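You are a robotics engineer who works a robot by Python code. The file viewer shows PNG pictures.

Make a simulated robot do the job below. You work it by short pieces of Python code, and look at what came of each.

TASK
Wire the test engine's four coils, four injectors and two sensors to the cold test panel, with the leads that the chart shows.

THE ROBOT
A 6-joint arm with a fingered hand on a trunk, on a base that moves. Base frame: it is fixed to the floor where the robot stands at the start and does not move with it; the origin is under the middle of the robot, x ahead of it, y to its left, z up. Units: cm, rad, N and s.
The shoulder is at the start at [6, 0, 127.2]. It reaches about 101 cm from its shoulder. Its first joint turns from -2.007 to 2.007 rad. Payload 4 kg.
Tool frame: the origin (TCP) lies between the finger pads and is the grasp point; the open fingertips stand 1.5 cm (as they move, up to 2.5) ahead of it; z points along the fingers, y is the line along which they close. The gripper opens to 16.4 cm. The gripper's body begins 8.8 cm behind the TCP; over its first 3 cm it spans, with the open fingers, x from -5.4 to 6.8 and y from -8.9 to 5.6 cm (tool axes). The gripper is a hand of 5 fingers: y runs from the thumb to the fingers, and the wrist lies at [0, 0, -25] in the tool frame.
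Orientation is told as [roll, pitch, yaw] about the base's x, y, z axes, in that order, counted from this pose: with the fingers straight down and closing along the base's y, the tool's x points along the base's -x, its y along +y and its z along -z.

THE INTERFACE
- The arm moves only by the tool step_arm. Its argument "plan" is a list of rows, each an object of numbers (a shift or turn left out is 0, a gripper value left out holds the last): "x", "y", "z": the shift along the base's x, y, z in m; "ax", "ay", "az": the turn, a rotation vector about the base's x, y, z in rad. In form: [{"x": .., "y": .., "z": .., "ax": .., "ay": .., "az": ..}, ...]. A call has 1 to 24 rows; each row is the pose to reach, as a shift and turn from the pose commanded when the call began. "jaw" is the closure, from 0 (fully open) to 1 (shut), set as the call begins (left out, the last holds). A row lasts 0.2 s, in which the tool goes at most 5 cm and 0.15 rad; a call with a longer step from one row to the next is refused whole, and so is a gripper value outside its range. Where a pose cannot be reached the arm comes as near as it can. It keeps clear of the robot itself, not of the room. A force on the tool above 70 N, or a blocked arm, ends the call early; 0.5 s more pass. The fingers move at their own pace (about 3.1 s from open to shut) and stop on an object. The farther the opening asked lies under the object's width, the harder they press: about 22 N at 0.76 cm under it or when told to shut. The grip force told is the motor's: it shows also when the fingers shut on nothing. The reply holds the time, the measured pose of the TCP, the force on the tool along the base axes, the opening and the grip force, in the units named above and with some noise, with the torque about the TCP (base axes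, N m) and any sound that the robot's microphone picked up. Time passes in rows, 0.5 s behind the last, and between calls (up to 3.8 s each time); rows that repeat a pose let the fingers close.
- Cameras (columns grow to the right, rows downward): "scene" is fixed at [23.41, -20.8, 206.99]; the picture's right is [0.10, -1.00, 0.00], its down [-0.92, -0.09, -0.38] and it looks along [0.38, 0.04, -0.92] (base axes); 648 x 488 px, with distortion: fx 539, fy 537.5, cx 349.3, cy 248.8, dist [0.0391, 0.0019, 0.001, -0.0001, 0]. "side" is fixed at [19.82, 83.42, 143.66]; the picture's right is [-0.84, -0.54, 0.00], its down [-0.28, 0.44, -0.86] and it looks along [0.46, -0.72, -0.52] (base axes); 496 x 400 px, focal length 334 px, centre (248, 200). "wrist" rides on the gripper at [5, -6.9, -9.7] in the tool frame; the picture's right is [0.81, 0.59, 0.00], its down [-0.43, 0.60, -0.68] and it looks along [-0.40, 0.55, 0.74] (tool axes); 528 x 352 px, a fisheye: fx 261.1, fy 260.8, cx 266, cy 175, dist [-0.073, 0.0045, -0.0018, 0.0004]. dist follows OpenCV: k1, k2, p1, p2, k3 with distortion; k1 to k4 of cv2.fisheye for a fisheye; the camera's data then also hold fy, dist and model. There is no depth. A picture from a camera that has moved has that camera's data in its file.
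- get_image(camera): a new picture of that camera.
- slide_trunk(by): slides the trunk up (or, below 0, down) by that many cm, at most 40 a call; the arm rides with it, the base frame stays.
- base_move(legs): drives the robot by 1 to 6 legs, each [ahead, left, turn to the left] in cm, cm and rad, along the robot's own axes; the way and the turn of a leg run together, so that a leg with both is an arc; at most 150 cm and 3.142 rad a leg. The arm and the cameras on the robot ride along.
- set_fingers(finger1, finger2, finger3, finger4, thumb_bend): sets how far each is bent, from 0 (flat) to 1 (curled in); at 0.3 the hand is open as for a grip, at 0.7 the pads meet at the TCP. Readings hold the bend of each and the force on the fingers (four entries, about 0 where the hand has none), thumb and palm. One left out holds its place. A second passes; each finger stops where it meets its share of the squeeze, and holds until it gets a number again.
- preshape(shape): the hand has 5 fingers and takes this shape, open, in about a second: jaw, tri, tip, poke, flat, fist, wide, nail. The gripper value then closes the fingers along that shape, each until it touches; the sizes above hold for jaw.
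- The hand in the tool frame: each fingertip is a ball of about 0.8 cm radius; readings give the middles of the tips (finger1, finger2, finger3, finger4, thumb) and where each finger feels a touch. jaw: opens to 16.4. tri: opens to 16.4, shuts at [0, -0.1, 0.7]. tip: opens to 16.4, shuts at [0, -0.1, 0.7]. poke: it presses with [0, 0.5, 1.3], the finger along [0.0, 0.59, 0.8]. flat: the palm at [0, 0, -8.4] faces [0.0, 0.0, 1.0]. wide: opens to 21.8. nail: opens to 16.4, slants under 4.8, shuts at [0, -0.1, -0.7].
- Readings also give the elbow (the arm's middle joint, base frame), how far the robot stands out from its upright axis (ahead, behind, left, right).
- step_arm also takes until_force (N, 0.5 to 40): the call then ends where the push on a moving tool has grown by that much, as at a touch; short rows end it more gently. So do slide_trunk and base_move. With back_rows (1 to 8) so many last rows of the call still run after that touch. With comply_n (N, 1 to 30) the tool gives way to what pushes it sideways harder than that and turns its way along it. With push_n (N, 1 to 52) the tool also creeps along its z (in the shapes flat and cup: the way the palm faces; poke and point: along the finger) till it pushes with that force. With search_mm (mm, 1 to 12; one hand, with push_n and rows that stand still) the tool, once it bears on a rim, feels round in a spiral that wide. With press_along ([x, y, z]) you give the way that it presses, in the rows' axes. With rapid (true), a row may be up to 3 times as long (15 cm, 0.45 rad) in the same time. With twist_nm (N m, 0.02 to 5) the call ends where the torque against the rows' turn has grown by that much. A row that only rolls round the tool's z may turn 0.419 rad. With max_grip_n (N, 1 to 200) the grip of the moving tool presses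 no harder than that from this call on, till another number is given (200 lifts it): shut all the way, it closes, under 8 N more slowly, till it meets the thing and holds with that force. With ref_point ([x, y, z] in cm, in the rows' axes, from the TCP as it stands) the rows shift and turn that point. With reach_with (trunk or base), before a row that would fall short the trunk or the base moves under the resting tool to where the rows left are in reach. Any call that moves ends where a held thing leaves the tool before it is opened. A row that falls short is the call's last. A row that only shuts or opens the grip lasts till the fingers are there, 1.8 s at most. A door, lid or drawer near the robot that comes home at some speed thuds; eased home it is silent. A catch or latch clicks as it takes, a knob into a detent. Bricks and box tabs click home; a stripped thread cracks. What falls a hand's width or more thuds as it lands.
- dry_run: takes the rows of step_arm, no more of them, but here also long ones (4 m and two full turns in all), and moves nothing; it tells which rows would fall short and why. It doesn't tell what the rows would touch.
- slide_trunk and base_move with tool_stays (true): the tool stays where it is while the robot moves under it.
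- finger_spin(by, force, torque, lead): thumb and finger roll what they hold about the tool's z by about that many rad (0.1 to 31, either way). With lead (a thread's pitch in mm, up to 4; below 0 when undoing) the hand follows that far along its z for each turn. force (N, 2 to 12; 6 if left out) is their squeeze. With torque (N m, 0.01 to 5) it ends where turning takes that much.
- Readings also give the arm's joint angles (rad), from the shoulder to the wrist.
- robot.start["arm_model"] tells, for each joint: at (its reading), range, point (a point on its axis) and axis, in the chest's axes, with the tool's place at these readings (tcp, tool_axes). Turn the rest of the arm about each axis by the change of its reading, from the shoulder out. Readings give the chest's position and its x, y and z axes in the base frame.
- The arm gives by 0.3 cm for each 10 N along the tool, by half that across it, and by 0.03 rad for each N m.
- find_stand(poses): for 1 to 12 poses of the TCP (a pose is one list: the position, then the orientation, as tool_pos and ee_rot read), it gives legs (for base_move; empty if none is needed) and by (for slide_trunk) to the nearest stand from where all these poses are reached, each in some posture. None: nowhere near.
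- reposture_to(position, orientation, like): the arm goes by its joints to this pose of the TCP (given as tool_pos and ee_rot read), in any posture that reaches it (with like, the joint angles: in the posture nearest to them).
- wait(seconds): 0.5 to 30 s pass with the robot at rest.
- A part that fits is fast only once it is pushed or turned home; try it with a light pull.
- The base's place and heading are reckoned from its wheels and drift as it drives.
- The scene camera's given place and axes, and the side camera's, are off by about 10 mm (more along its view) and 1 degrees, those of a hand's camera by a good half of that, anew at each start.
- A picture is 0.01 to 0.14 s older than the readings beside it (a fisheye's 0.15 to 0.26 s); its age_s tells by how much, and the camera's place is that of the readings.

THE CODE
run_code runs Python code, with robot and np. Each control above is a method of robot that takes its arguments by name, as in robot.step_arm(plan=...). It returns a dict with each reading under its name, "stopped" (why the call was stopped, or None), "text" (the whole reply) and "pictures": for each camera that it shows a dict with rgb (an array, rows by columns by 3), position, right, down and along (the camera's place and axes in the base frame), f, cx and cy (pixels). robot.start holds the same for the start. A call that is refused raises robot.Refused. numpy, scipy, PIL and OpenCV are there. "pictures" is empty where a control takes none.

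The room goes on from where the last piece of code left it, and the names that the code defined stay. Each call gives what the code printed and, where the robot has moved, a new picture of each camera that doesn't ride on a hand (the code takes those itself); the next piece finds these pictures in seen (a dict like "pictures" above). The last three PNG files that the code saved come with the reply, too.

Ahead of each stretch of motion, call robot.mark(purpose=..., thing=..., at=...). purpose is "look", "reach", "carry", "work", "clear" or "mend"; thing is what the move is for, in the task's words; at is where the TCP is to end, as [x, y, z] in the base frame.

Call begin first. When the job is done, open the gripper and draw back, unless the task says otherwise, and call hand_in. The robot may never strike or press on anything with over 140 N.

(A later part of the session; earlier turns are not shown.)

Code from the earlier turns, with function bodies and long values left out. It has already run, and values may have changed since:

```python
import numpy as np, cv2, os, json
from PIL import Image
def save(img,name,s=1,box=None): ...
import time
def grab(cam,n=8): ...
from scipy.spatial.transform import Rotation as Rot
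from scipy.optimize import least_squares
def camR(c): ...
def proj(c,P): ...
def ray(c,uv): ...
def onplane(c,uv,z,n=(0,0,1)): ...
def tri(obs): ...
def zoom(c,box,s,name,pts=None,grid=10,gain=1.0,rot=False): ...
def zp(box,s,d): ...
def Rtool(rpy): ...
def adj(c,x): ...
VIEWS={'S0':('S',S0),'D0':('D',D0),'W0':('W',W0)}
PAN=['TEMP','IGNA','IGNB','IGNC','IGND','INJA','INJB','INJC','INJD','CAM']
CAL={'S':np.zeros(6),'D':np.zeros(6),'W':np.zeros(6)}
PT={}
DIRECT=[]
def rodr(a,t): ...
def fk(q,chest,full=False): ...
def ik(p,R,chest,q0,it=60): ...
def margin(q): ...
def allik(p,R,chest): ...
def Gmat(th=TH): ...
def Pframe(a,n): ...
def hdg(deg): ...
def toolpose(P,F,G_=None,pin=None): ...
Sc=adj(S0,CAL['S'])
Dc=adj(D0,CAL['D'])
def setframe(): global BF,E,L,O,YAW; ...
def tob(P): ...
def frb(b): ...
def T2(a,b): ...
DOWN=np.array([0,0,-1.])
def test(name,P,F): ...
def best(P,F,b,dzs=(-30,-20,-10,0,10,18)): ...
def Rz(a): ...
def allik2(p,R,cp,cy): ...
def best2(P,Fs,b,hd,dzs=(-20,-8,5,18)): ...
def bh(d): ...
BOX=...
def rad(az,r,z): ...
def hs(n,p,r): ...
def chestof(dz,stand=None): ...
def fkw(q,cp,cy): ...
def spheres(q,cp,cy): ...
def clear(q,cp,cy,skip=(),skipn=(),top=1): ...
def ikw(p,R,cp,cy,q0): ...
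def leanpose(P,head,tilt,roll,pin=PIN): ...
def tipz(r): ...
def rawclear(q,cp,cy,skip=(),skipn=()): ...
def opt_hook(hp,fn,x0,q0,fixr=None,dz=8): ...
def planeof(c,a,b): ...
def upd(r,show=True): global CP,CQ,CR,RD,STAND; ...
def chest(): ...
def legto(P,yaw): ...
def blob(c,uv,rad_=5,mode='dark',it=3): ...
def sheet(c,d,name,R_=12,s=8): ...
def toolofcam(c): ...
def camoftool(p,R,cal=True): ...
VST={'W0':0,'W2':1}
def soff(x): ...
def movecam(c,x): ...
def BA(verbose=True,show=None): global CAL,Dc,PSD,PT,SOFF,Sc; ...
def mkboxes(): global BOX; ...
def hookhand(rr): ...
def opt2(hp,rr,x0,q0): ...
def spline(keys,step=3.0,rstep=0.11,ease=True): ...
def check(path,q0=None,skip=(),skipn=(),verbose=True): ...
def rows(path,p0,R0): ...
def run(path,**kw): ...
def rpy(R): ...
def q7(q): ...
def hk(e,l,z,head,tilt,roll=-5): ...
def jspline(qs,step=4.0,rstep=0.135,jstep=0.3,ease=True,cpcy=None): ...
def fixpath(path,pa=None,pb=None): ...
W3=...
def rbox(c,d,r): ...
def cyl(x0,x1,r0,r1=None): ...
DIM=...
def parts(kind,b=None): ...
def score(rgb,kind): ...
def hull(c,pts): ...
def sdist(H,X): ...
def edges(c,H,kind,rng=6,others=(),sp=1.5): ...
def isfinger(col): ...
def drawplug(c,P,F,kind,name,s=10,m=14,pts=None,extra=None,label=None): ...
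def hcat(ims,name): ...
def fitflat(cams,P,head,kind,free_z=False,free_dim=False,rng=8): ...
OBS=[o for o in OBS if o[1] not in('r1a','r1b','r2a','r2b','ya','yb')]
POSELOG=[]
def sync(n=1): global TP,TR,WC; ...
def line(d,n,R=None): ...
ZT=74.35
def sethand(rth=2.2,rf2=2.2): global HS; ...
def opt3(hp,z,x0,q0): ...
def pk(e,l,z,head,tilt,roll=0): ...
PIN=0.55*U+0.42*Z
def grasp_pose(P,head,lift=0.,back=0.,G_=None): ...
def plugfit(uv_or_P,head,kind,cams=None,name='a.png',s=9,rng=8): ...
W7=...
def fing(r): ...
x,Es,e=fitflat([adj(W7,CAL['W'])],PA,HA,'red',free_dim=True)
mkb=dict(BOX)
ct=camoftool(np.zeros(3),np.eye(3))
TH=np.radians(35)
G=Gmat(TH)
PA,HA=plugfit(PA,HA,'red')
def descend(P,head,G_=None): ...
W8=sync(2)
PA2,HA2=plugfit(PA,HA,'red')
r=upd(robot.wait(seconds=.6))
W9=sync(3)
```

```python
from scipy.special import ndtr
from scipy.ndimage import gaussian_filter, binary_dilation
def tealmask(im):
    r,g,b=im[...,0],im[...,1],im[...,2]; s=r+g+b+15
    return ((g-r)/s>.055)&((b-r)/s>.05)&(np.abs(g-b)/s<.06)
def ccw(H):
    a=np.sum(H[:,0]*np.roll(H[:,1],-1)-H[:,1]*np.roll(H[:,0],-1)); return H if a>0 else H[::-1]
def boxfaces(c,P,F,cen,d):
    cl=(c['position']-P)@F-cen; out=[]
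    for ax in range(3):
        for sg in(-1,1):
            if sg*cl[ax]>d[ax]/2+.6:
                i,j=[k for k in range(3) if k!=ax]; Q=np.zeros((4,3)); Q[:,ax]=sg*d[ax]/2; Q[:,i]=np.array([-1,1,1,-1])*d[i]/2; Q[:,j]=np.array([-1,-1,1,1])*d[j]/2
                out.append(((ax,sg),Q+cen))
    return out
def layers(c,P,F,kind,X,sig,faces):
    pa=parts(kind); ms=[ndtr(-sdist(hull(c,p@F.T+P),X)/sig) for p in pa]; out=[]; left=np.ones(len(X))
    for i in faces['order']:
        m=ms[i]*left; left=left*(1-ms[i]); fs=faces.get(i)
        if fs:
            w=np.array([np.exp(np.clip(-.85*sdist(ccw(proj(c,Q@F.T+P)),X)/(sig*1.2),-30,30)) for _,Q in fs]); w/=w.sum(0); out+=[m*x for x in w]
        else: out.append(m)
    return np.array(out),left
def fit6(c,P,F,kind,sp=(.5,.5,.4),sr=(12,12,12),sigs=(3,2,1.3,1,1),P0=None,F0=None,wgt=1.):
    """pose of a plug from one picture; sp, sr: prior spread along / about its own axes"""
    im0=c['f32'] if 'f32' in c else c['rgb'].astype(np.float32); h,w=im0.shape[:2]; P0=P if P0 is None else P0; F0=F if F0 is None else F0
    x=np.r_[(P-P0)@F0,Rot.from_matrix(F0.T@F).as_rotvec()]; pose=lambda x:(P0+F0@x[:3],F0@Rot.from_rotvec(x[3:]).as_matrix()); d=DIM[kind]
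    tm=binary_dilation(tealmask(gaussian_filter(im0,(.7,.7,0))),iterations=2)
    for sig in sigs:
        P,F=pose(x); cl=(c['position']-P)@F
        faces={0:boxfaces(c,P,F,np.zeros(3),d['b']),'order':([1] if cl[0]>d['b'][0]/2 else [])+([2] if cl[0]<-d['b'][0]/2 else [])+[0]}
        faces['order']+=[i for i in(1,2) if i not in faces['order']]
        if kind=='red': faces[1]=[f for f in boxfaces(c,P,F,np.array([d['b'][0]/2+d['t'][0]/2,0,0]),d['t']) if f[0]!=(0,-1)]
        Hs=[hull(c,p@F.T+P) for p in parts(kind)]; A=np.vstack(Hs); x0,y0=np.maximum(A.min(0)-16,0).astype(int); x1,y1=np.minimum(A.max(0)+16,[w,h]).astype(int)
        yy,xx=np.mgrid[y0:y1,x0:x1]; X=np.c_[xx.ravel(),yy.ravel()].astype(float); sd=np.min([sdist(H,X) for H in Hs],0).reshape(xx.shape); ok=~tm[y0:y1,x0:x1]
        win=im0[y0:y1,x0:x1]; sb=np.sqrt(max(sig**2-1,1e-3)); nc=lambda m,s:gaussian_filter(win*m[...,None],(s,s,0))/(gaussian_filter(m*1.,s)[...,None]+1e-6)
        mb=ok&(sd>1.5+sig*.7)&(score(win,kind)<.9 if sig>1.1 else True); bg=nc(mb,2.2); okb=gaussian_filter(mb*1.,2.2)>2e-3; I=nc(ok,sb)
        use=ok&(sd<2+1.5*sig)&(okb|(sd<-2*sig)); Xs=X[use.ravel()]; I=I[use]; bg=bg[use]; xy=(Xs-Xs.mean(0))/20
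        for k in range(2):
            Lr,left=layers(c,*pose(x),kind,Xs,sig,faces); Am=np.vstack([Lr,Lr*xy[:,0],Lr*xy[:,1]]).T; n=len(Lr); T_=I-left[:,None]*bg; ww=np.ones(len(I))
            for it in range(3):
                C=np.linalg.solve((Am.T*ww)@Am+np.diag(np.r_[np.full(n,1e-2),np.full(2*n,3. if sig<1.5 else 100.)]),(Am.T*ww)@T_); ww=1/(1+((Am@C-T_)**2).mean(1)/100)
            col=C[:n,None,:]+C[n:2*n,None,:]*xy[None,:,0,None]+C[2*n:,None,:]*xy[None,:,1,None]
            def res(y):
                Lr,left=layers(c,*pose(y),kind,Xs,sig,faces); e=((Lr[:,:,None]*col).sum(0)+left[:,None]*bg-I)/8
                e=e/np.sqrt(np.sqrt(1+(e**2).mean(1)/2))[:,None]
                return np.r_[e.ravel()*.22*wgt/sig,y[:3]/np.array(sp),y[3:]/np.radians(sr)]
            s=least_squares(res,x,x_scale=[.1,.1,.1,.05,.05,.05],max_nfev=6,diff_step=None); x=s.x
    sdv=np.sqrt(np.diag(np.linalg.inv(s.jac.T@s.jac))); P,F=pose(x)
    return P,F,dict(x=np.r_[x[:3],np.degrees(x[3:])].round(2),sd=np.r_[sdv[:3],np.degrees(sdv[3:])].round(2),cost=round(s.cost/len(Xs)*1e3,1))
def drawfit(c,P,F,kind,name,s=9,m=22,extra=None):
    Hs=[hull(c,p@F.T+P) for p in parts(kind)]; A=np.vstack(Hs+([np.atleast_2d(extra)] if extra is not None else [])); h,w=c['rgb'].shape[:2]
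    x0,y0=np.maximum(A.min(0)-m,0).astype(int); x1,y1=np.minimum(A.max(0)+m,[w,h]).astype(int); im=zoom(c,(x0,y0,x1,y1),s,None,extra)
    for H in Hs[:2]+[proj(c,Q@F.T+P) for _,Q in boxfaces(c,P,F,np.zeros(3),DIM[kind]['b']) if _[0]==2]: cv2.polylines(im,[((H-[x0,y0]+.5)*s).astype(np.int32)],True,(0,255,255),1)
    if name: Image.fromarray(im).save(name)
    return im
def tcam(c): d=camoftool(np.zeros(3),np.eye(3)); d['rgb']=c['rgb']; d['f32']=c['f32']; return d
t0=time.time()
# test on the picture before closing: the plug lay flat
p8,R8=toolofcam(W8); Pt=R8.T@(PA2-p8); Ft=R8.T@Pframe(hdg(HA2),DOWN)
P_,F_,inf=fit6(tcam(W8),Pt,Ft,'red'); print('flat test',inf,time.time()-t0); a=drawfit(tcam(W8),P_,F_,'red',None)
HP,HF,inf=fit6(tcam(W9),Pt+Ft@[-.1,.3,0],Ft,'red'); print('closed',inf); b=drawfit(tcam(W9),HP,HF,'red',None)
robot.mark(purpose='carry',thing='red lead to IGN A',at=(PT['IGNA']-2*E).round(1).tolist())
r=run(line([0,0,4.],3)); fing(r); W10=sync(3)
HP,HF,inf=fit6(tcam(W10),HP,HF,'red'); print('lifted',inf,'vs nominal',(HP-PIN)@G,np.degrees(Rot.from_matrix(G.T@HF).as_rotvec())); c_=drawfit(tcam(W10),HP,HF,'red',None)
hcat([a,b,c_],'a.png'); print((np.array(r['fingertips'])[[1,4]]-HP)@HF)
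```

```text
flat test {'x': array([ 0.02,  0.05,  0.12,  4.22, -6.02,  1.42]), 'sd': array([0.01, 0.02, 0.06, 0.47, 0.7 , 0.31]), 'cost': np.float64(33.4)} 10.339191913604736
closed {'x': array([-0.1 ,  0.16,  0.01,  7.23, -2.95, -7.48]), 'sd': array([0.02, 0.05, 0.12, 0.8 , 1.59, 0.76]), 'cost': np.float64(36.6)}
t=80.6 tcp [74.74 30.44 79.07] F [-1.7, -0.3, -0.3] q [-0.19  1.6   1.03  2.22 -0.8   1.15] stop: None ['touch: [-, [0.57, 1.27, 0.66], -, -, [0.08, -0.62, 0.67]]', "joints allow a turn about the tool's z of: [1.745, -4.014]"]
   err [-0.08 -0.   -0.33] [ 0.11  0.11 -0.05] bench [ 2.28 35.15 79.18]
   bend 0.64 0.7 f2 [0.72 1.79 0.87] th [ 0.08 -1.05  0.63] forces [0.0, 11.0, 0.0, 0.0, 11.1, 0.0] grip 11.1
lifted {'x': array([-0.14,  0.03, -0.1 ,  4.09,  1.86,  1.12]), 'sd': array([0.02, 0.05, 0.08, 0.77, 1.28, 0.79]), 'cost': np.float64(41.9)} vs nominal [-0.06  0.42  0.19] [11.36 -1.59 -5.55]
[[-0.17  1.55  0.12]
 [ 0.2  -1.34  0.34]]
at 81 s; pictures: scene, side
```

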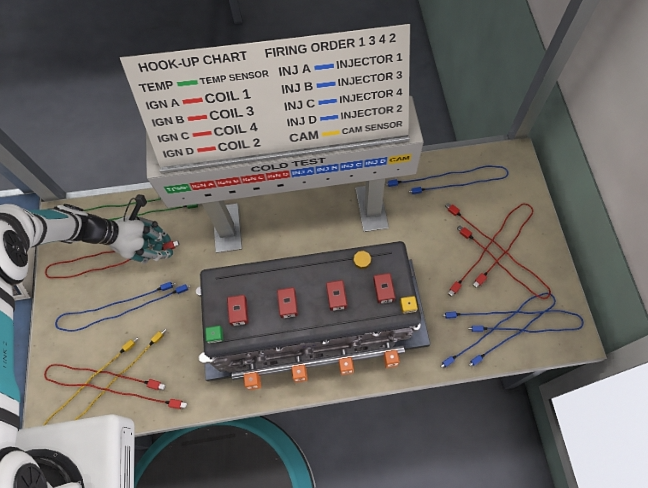

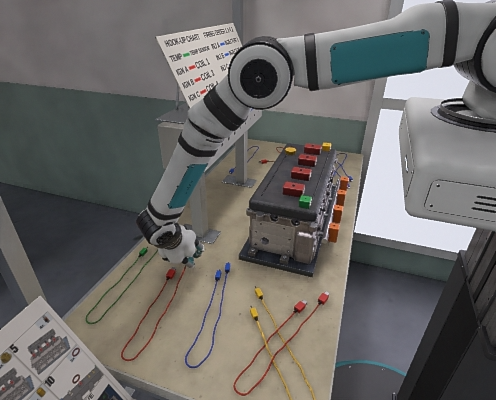

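View /workdir/runs/start0/a.png

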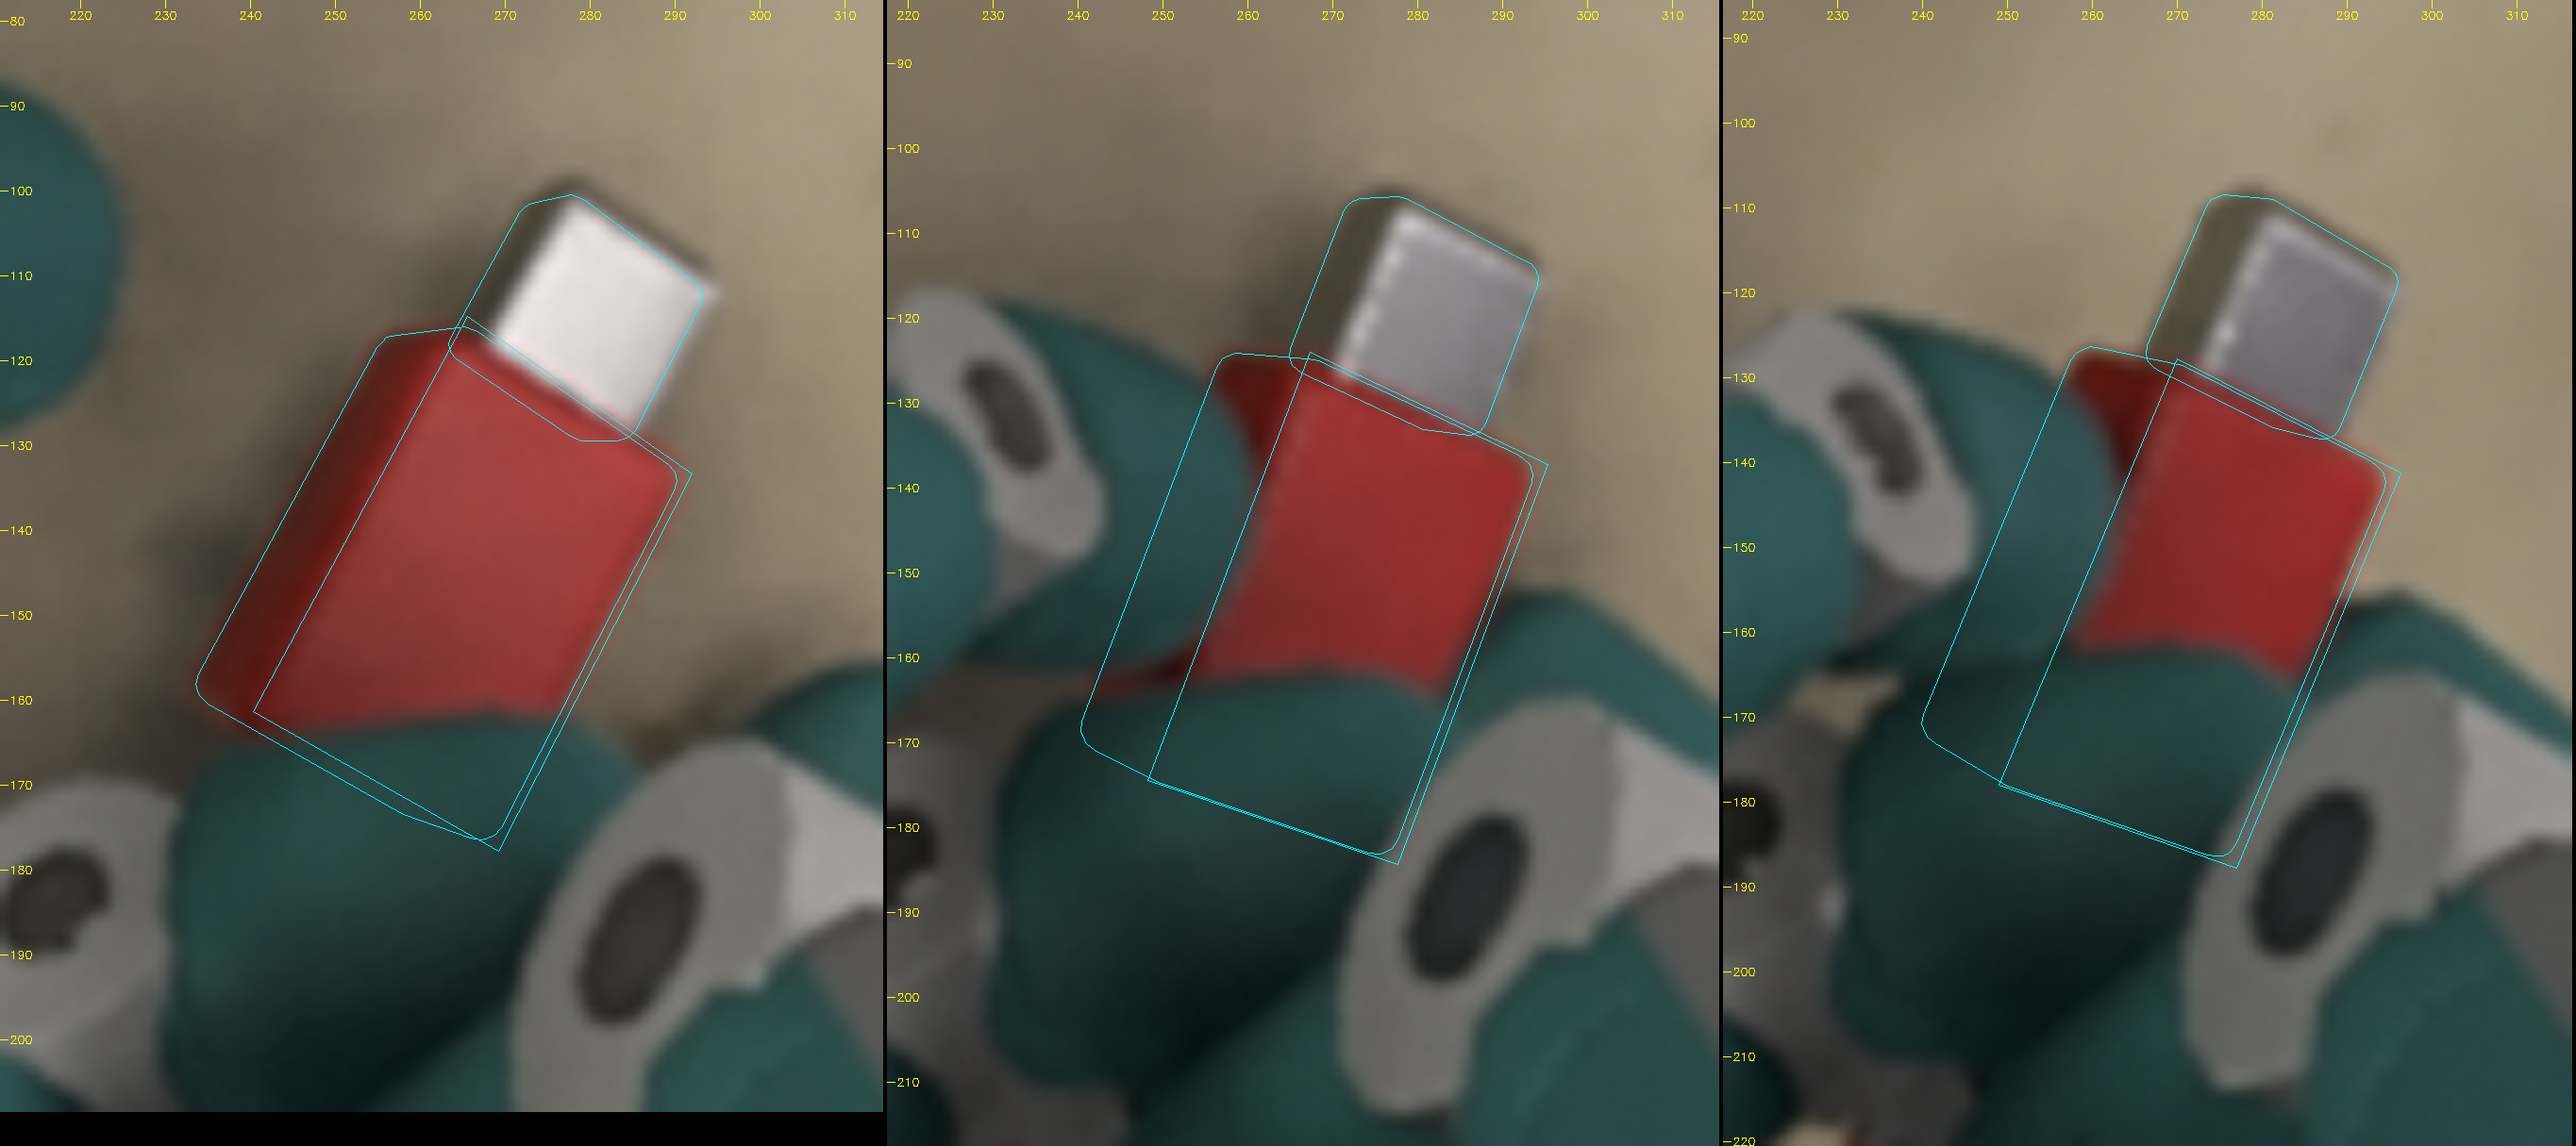

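```python
def hcat(ims,name):
    h=max(i.shape[0] for i in ims); im=np.hstack([cv2.copyMakeBorder(i,0,h-i.shape[0],0,4,cv2.BORDER_CONSTANT) for i in ims])
    if im.shape[1]>1900: im=cv2.resize(im,None,fx=1900/im.shape[1],fy=1900/im.shape[1],interpolation=cv2.INTER_AREA)
    Image.fromarray(im).save(name)
_sph=np.array([[np.cos(a)*np.cos(b),np.sin(a)*np.cos(b),np.sin(b)] for a in np.radians([0,45,90]) for b in np.radians([0,45])]+[[0,0,1]])
for k in DIM: DIM[k].update(rb=.14,rt=.1)
def dvec(kind): d=DIM[kind]; return np.r_[d['b'],d['t'],d['rb'],d['rt']]
def partsv(kind,v):
    b,t=v[:3],v[3:6]
    tip=rbox([b[0]/2+t[0]/2-.1,0,0],t+[.2,0,0],abs(v[7])) if kind=='red' else np.vstack([cyl(b[0]/2,b[0]/2+t[0]-abs(v[7]),t[1]/2),cyl(b[0]/2+t[0]-.3*abs(v[7]),b[0]/2+t[0],t[1]/2-.3*abs(v[7]),t[1]/2-abs(v[7]))])
    return rbox([0,0,0],b,abs(v[6])),tip,cyl(-b[0]/2,-b[0]/2-1.0,.36,.23)
def parts(kind,b=None):
    v=dvec(kind)
    if b is not None: v[:3]=b
    return partsv(kind,v)
def boxq(cen,d,ax,sg):
    i,j=[k for k in range(3) if k!=ax]; Q=np.zeros((4,3)); Q[:,ax]=sg*d[ax]/2; Q[:,i]=np.array([-1,1,1,-1])*d[i]/2; Q[:,j]=np.array([-1,-1,1,1])*d[j]/2; return Q+cen
def layers(c,P,F,kind,X,sig,faces,v,co):
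    pa=partsv(kind,v); out=[]; left=np.ones(len(X))
    for i in faces['order']:
        mi=ndtr(-sdist(hull(c,pa[i]@F.T+P),X)/sig); m=mi*left; left=left*(1-mi); fs=faces.get(i)
        if fs:
            cen,d=(np.zeros(3),v[:3]) if i==0 else (np.array([v[0]/2+v[3]/2,0,0]),v[3:6])
            w=np.array([np.exp(np.clip(-.85*(sdist(ccw(proj(c,boxq(cen,d,*f)@F.T+P)),X)-(2*co[i] if f[0]==2 else 0))/(sig*1.3),-30,30)) for f in fs]); w/=w.sum(0); out+=[m*x for x in w]
        else: out.append(m)
    return np.array(out),left
class View:
    def __init__(s,c,kind):
        s.c=c; s.kind=kind; s.im=c['f32'] if 'f32' in c else c['rgb'].astype(np.float32); s.tm=binary_dilation(tealmask(gaussian_filter(s.im,(.7,.7,0))),iterations=2)
        if c.get('mask') is not None: s.tm|=c['mask']
    def prep(s,P,F,v,co,sig):
        c,kind=s.c,s.kind; h,w=s.im.shape[:2]; cl=(c['position']-P)@F
        faces={0:[f for f,_ in boxfaces(c,P,F,np.zeros(3),v[:3])],'order':([1] if cl[0]>v[0]/2 else [])+([2] if cl[0]<-v[0]/2 else [])+[0]}
        faces['order']+=[i for i in(1,2) if i not in faces['order']]
        if kind=='red': faces[1]=[f for f,_ in boxfaces(c,P,F,np.array([v[0]/2+v[3]/2,0,0]),v[3:6]) if f!=(0,-1)]
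        Hs=[hull(c,p@F.T+P) for p in partsv(kind,v)]; A=np.vstack(Hs); x0,y0=np.maximum(A.min(0)-16,0).astype(int); x1,y1=np.minimum(A.max(0)+16,[w,h]).astype(int)
        yy,xx=np.mgrid[y0:y1,x0:x1]; X=np.c_[xx.ravel(),yy.ravel()].astype(float); sd=np.min([sdist(H,X) for H in Hs],0).reshape(xx.shape); ok=~s.tm[y0:y1,x0:x1]
        win=s.im[y0:y1,x0:x1]; sb=np.sqrt(max(sig**2-1,1e-3)); nc=lambda m,q:gaussian_filter(win*m[...,None],(q,q,0))/(gaussian_filter(m*1.,q)[...,None]+1e-6)
        mb=ok&(sd>1.7+sig*.7)&(score(win,kind)<.9 if sig>1.1 else True); bg=nc(mb,1.8); okb=gaussian_filter(mb*1.,1.8)>1e-3; I=nc(ok,sb)
        use=ok&(sd<1.5+1.5*sig)&(okb|(sd<-2*sig))
        if sig>1.4: use&=((xx+yy)%2==0)
        s.X=X[use.ravel()]; s.I=I[use]; s.bg=bg[use]; xy=(s.X-s.X.mean(0))/20; s.faces=faces; s.sig=sig
        Lr,left=layers(c,P,F,kind,s.X,sig,faces,v,co); Am=np.vstack([Lr,Lr*xy[:,0],Lr*xy[:,1]]).T; n=len(Lr); T_=s.I-left[:,None]*s.bg; ww=np.ones(len(s.I))
        for it in range(3):
            C=np.linalg.solve((Am.T*ww)@Am+np.diag(np.r_[np.full(n,1e-2),np.full(2*n,3. if sig<1.5 else 100.)]),(Am.T*ww)@T_); ww=1/(1+((Am@C-T_)**2).mean(1)/100)
        s.col=C[:n,None,:]+C[n:2*n,None,:]*xy[None,:,0,None]+C[2*n:,None,:]*xy[None,:,1,None]
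    def res(s,P,F,v,co):
        Lr,left=layers(s.c,P,F,s.kind,s.X,s.sig,s.faces,v,co); e=((Lr[:,:,None]*s.col).sum(0)+left[:,None]*s.bg-s.I)/8
        return (e/np.sqrt(np.sqrt(1+(e**2).mean(1)/2))[:,None]).ravel()*(.22/s.sig if s.sig<1.4 else .3/s.sig)
def gn(res,x,h,it=3):
    for k in range(it):
        r0=res(x); J=np.array([(res(x+np.eye(len(x))[i]*h[i])-r0)/h[i] for i in range(len(x))]).T; H=J.T@J; dx=-np.linalg.solve(H,J.T@r0)
        for a in(1.3,.7,.3):
            if (res(x+a*dx)**2).sum()<(r0**2).sum(): x=x+a*dx; break
    return x,np.sqrt(np.diag(np.linalg.inv(H))),(r0**2).mean()
def calib(kind,items,fix_scale=True):
    vs=[View(c,kind) for c,P,h in items]; v0=dvec(kind); x=np.r_[v0,np.concatenate([np.r_[P,h,0,0] for c,P,h in items])]; x0=x.copy()
    pose=lambda x,i:(x[8+6*i:11+6*i],Pframe(hdg(x[11+6*i]),DOWN),x[:8],x[12+6*i:14+6*i])
    sg=np.r_[.15,.02,.15,.3,.15,.15,.05,.05,np.tile([1,1,.2,10,.7,.7],len(items))]; h=np.r_[np.full(8,.004),np.tile([.004,.004,.004,.1,.05,.05],len(items))]
    for sig in(2,1.3,1,1,1):
        for i,v in enumerate(vs): v.prep(*pose(x,i),sig)
        x,sd,c=gn(lambda y:np.concatenate([v.res(*pose(y,i)) for i,v in enumerate(vs)]+[(y-x0)/sg]),x,h,1)
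    print(kind,'dims',x[:8].round(3),'sd',sd[:8],'\n',x[8:].reshape(-1,6)); return x
def fit6(c,P,F,kind,sp=(.5,.5,.4),sr=(12,12,12),sigs=(3,3,2,1.3,1,1,1),P0=None,F0=None,extra=None):
    P0=P if P0 is None else P0; F0=F if F0 is None else F0; vw=View(c,kind); v=dvec(kind); c0=np.array(DIM[kind].get('co',[0,0]))
    x=np.r_[(P-P0)@F0,Rot.from_matrix(F0.T@F).as_rotvec(),0,0]; pose=lambda x:(P0+F0@x[:3],F0@Rot.from_rotvec(x[3:6]).as_matrix(),v,c0+x[6:]); sg=np.r_[sp,np.radians(sr),.5,.5]
    for sig in sigs:
        vw.prep(*pose(x),sig); x,sd,cost=gn(lambda y:np.r_[vw.res(*pose(y)),y/sg,extra(*pose(y)[:2]) if extra else []],x,[.004]*3+[.002]*3+[.05]*2,2)
    P,F=pose(x)[:2]; return P,F,dict(x=np.r_[x[:3],np.degrees(x[3:6]),x[6:]].round(2).tolist(),sd=np.r_[sd[:3],np.degrees(sd[3:6])].round(2).tolist(),cost=round(float(cost)*1e3))
def wc(W): return adj(W,CAL['W'])
t0=time.time()
xa=fitflat([wc(W3)],PT['r1a'],-70.3,'red')[0]
items=[(wc(W8),PA2,HA2),(wc(W7),PA,HA),(wc(W3),PA,HA),(wc(W3),xa[:3],xa[3]),(wc(W3),PT['r2a'],-97.)]
items=[(c,*(lambda y:(y[:3],y[3]))(fitflat([c],np.r_[P[:2],ZT+.62],h,'red')[0])) for c,P,h in items]
xc=calib('red',items); print(time.time()-t0)
```

```text
red dims [2.69 1.82 1.4  1.07 1.14 0.67 0.21 0.1 ] sd [0.02 0.01 0.03 0.01 0.02 0.05 0.02 0.03] 
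 [[ 75.57  29.55  75.28 -69.83  -1.18  -0.47]
 [ 75.31  29.46  75.25 -70.12  -1.     0.17]
 [ 74.9   29.33  75.4  -70.5    0.28   0.68]
 [ 76.15  35.91  75.42 -71.09   0.31   0.55]
 [ 40.44  26.43  75.18 -97.03   0.97   0.21]]
16.956602334976196
at 81 s; pictures: none, as the robot has not moved
```

```python
v=xc[:8]*1.015; DIM['red'].update(b=v[:3].tolist(),t=v[3:6].tolist(),rb=v[6],rt=v[7],co=[-.7,0])
def flattest(W,P,h,kind):
    y=fitflat([wc(W)],np.r_[P[:2],ZT+DIM[kind]['b'][2]/2],h,kind)[0]; P_,F_,inf=fit6(wc(W),y[:3],Pframe(hdg(y[3]),DOWN),kind); print('flat',inf)
t0=time.time()
flattest(W8,PA2,HA2,'red'); flattest(W7,PA,HA,'red')
def inhand(W,P,F,kind,**kw):
    P,F,inf=fit6(tcam(W),P,F,kind,**kw); t=(np.array(RD['fingertips'])[[1,4]]-P)@F
    print('in hand: shift',(P-PIN)@G,'roll,pitch,yaw',np.degrees(Rot.from_matrix(G.T@F).as_rotvec()).round(1),'sd',inf['sd'],'cost',inf['cost'],'co',inf['x'][6:],'tips',t.round(2).tolist())
    return P,F
P9,F9=inhand(W9,HP,HF,'red'); HP,HF=inhand(W10,HP,HF,'red'); print(time.time()-t0)
hcat([drawfit(tcam(W9),P9,F9,'red',None),drawfit(tcam(W10),HP,HF,'red',None)],'a.png')
S5=grab('scene',3); D5=grab('side',3)
Pw,Fw=TP+TR@HP,TR@HF
c1_=dict(Sc); c1_['rgb']=S5['rgb']; c2_=dict(Dc); c2_['rgb']=D5['rgb']
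hcat([drawfit(c1_,Pw,Fw,'red',None,14,20),drawfit(c2_,Pw,Fw,'red',None,14,20)],'b.png')
```

```text
flat {'x': [0.05, 0.18, 0.5, 2.3, 3.38, -1.76, 0.52, 0.55], 'sd': [0.01, 0.02, 0.05, 1.14, 0.78, 0.36], 'cost': 21}
flat {'x': [0.06, 0.08, 0.23, 0.1, 0.67, -0.81, -0.01, 0.39], 'sd': [0.01, 0.02, 0.04, 0.89, 0.62, 0.28], 'cost': 17}
in hand: shift [0.09 0.37 0.4 ] roll,pitch,yaw [ 6.6  2.6 -9. ] sd [0.02, 0.07, 0.09, 1.34, 1.52, 0.94] cost 26 co [0.05, -0.04] tips [[-0.42, 1.52, 0.02], [0.13, -1.35, 0.01]]
in hand: shift [-0.05  0.49  0.41] roll,pitch,yaw [ 9.3  0.6 -6.6] sd [0.02, 0.05, 0.07, 1.32, 1.23, 0.83] cost 30 co [-0.16, -0.0] tips [[-0.2, 1.44, -0.04], [0.22, -1.45, 0.08]]
11.610466957092285
at 81 s; pictures: a.png, b.png
```

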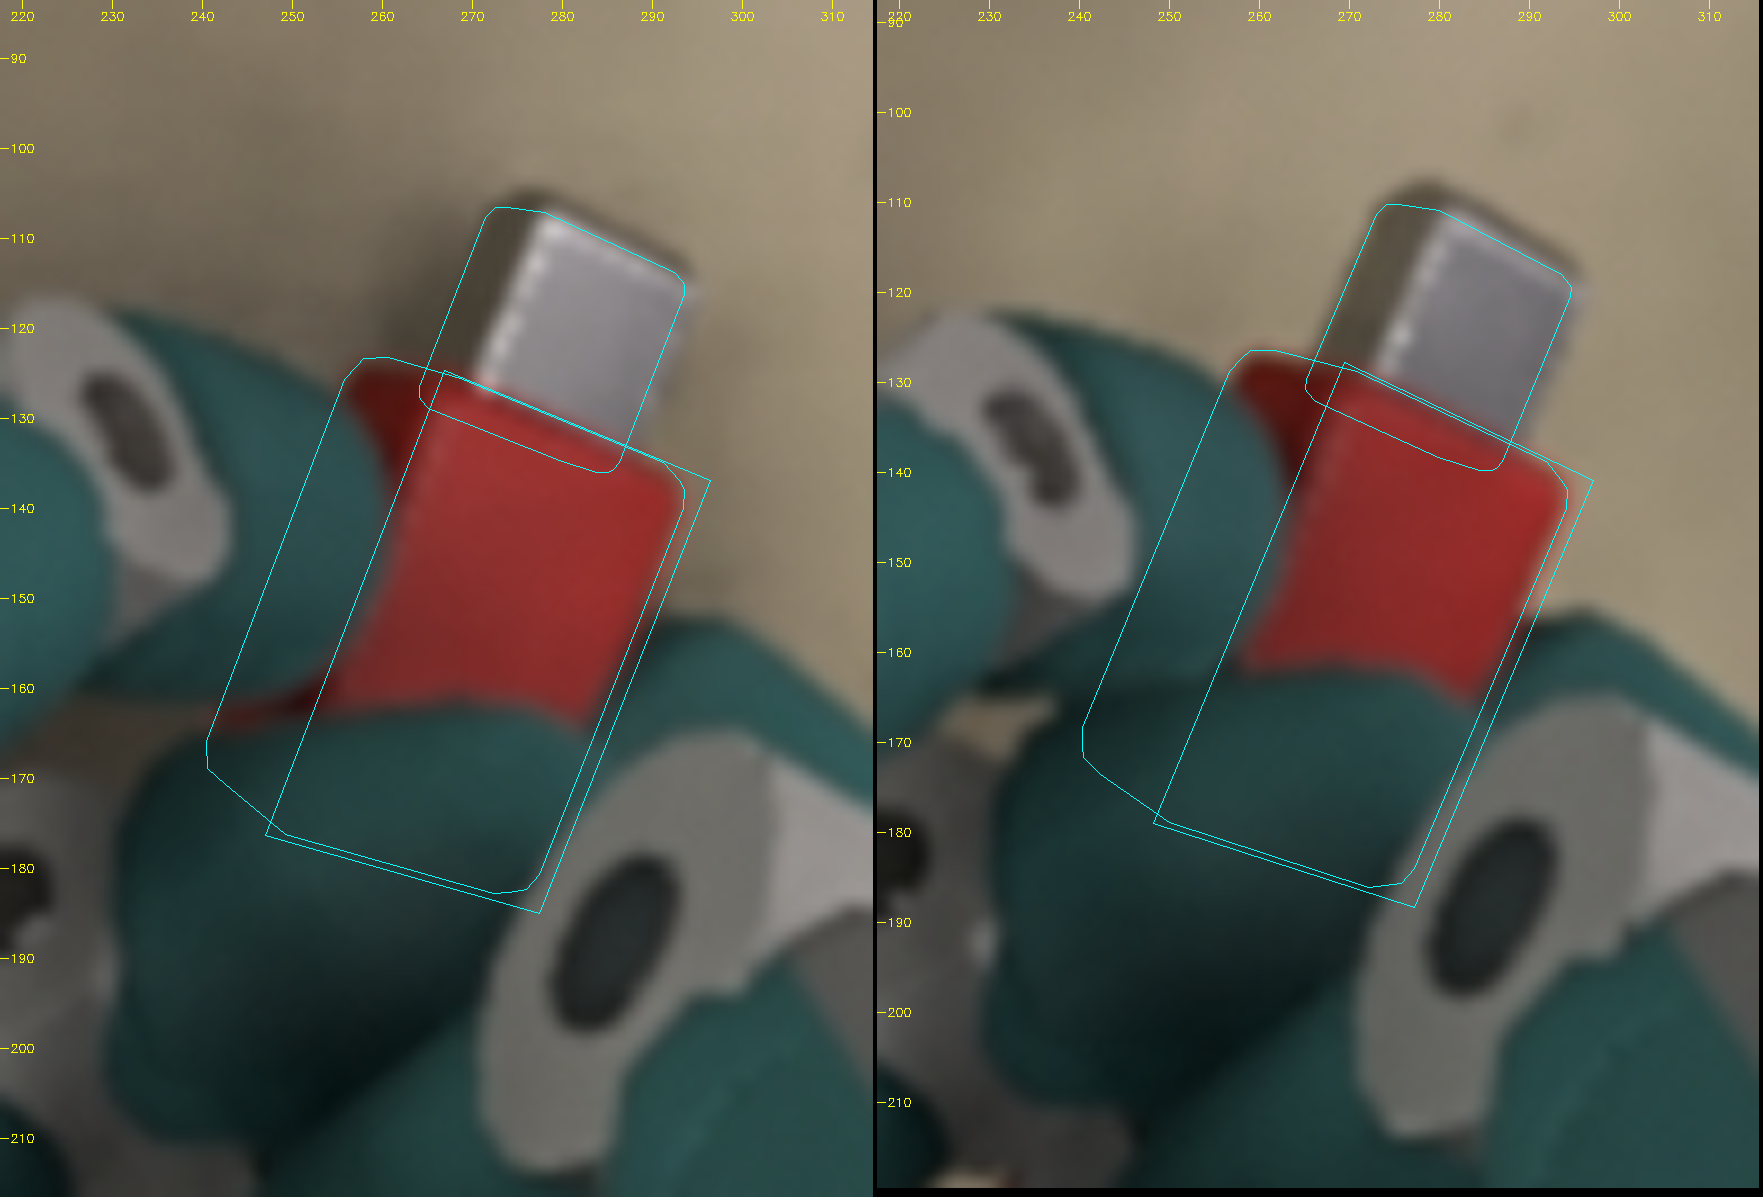

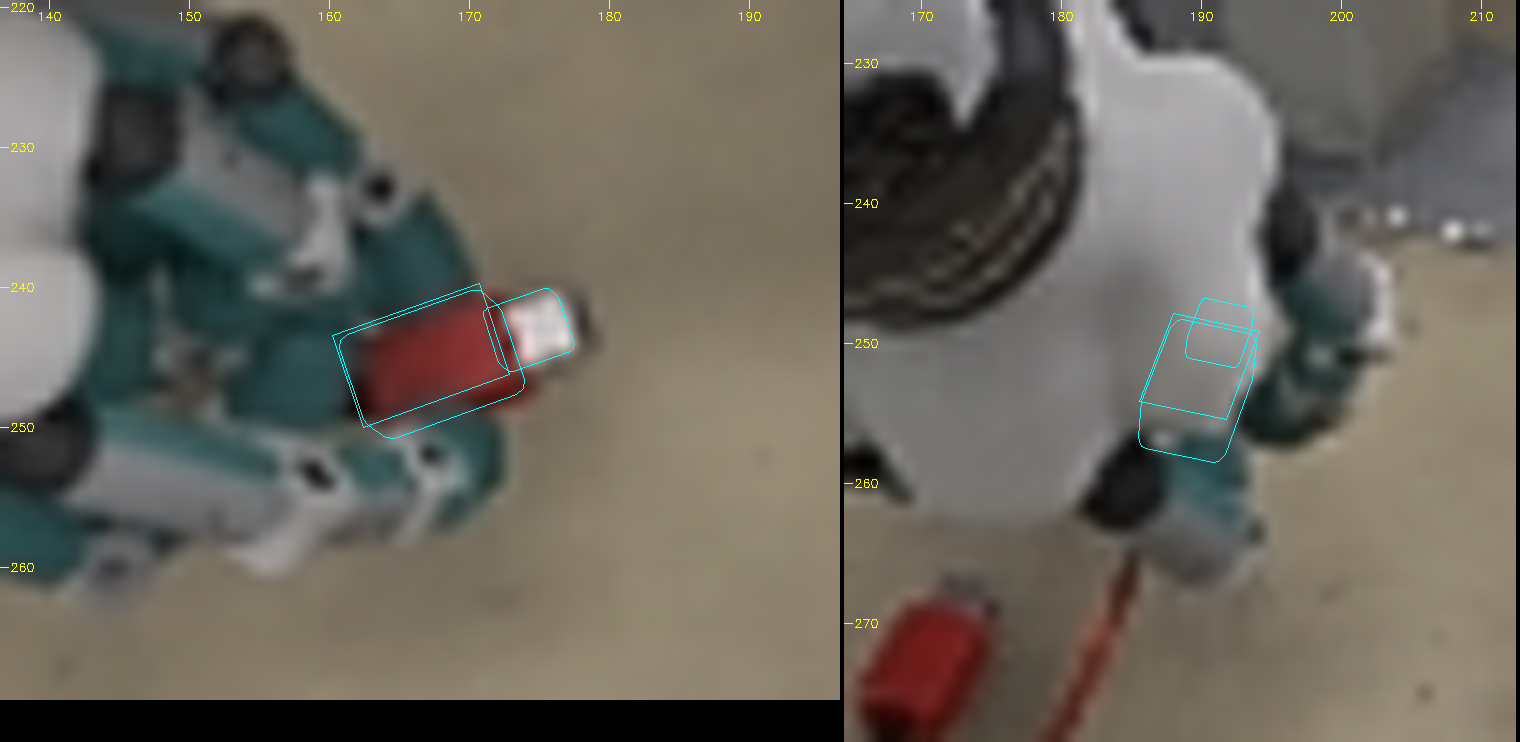

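```python
DIM['red'].update(b=[2.72,1.85,1.36],t=[1.2,1.2,.7],rb=.19,rt=.08,co=[-.4,.2])
def inhand(W,P,F,kind,tipz=-.08,**kw):
    T=np.array(RD['fingertips'])[[1,4]]
    def ex(P,F):
        t=(T-P)@F; return np.array([(t[:,1].mean())/.15,(t[:,2].mean()-tipz)/.05])
    P,F,inf=fit6(tcam(W),P,F,kind,extra=ex,**kw); t=(T-P)@F
    print('in hand: shift',(P-PIN)@G,'roll,pitch,yaw',np.degrees(Rot.from_matrix(G.T@F).as_rotvec()).round(1),'sd',inf['sd'],'cost',inf['cost'],'co',inf['x'][6:],'tips',t.round(2).tolist())
    return P,F
flattest(W8,PA2,HA2,'red'); flattest(W7,PA,HA,'red')
HP,HF=inhand(W10,HP,HF,'red'); KIND='red'
def tiplen(kind): return DIM[kind]['b'][0]/2+DIM[kind]['t'][0]
def holdpose(tip,F):
    """tool pose that puts the held plug's tip at tip with its frame F"""
    R=F@HF.T; return np.array(tip,float)-R@(HP+HF[:,0]*tiplen(KIND)),R
def hp(e,l,z,head,pitch=0):
    F=Pframe(bh(head),DOWN)@Rot.from_euler('y',-pitch,degrees=True).as_matrix(); return holdpose(frb([e,l,z]),F)
FP=Pframe(E,DOWN); sethand(1.6,1.9)
b=tob(PT['IGNA'])
path=spline([(TP,TR),hp(-4,33,90,-70),hp(-8,29,103,-35),hp(-7,21,105.5,-8),holdpose(PT['IGNA']-2.0*E,FP)],3.2)
m=check(path); cp,cy=chest(); q=CQ
for p,R in path:
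    q,e=ikw(p,R,cp,cy,q); print(q,tob(p).round(0),clear(q,cp,cy))
```

```text
flat {'x': [0.09, 0.26, 0.7, 2.0, -4.34, 0.94, 0.39, 0.07], 'sd': [0.01, 0.02, 0.06, 1.11, 0.73, 0.33], 'cost': 25}
flat {'x': [0.11, 0.15, 0.43, 2.04, -6.21, 0.56, 0.54, 0.31], 'sd': [0.02, 0.02, 0.05, 0.91, 0.55, 0.29], 'cost': 22}
in hand: shift [-0.03  0.54  0.53] roll,pitch,yaw [ 9.7 -0.1 -5.9] sd [0.01, 0.03, 0.04, 1.29, 1.06, 0.68] cost 26 co [-0.12, -0.18] tips [[-0.19, 1.36, -0.16], [0.19, -1.53, -0.02]]
rows 18 margin 0.21 dq 0.26 q end [ 0.38  0.68  2.18 -0.1  -0.36  1.64] min clear [(3.2, 'panel', 'cam', 17), (4.2, 'panel', 'cam', 16)] end (3.2, 'panel', 'cam', 17)
[-0.19  1.56  1.09  2.23 -0.81  1.13] [ 1. 35. 81.] (5.3, 'table', 'f2tip')
[-0.21  1.47  1.2   2.24 -0.82  1.11] [-0. 36. 83.] (7.8, 'table', 'thtip')
[-0.22  1.39  1.32  2.24 -0.82  1.09] [-2. 36. 86.] (8.4, 'panel', 'cam')
[-0.23  1.3   1.44  2.22 -0.82  1.07] [-3. 36. 88.] (8.4, 'panel', 'cam')
[-0.24  1.2   1.56  2.19 -0.8   1.06] [-5. 36. 91.] (8.9, 'panel', 'cam')
[-0.24  1.11  1.69  2.11 -0.76  1.06] [-6. 36. 94.] (9.2, 'panel', 'cam')
[-0.24  1.    1.83  1.99 -0.71  1.09] [-7. 35. 96.] (9.3, 'panel', 'cam')
[-0.22  0.91  1.95  1.85 -0.67  1.12] [-8. 35. 99.] (9.4, 'panel', 'cam')
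[-0.2   0.83  2.06  1.69 -0.63  1.17] [ -9.  34. 101.] (9.1, 'panel', 'thtip')
[-0.17  0.76  2.16  1.52 -0.59  1.22] [-10.  33. 102.] (9.1, 'panel', 'thtip')
[-0.12  0.71  2.23  1.32 -0.57  1.27] [-10.  31. 104.] (9.0, 'panel', 'thtip')
[-0.05  0.67  2.29  1.11 -0.54  1.32] [-10.  30. 104.] (8.7, 'panel', 'cam')
[ 0.04  0.64  2.33  0.87 -0.52  1.38] [-11.  27. 105.] (8.1, 'panel', 'cam')
[ 0.14  0.61  2.36  0.62 -0.49  1.43] [-11.  25. 106.] (7.6, 'panel', 'cam')
[ 0.25  0.6   2.35  0.36 -0.47  1.49] [-10.  23. 106.] (7.3, 'panel', 'cam')
[ 0.33  0.62  2.31  0.12 -0.43  1.56] [ -9.  21. 106.] (6.3, 'panel', 'cam')
[ 0.37  0.66  2.22 -0.03 -0.38  1.61] [ -6.  19. 106.] (4.2, 'panel', 'cam')
[ 0.38  0.68  2.18 -0.1  -0.36  1.64] [ -5.  19. 105.] (3.2, 'panel', 'cam')
at 81 s; pictures: none, as the robot has not moved
```

```python
r=run(path); fing(r); W11=sync(3)
DIM['red'].update(b=[2.64,1.81,1.36],t=[1.18,1.17,.68])
HP,HF=inhand(W11,HP,HF,'red',sr=(6,3,6))
c=wc(W11); zoom(W11,(0,0,528,352),3,'c.png',proj(c,[PT[k] for k in PAN]),grid=20)
drawfit(tcam(W11),HP,HF,'red','a.png',9,20,proj(c,PT['IGNA']))
```

```text
t=85.3 tcp [ 71.47  12.77 105.52] F [-0.5, -0.4, 0.3] q [ 0.38  0.67  2.18 -0.08 -0.36  1.64] stop: None ['touch: [-, [0.56, 1.32, 0.7], -, -, [0.05, -0.55, 0.66]]', "joints allow a turn about the tool's z of: [1.396, -4.538]"]
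   err [-0.12  0.03  0.1 ] [-0.03 -0.13 -0.16] bench [ -5.27  18.82 105.55]
   bend 0.64 0.7 f2 [0.68 1.84 0.84] th [ 0.08 -1.05  0.63] forces [0.0, 10.1, 0.1, 0.1, 10.1, 0.0] grip 10.8
in hand: shift [0.01 0.6  0.61] roll,pitch,yaw [10.9 -2.4 -3.5] sd [0.01, 0.03, 0.04, 1.1, 0.89, 0.68] cost 44 co [0.48, -0.69] tips [[-0.24, 1.33, -0.25], [0.07, -1.61, -0.05]]
at 85 s; pictures: scene, side, c.png, a.png
```

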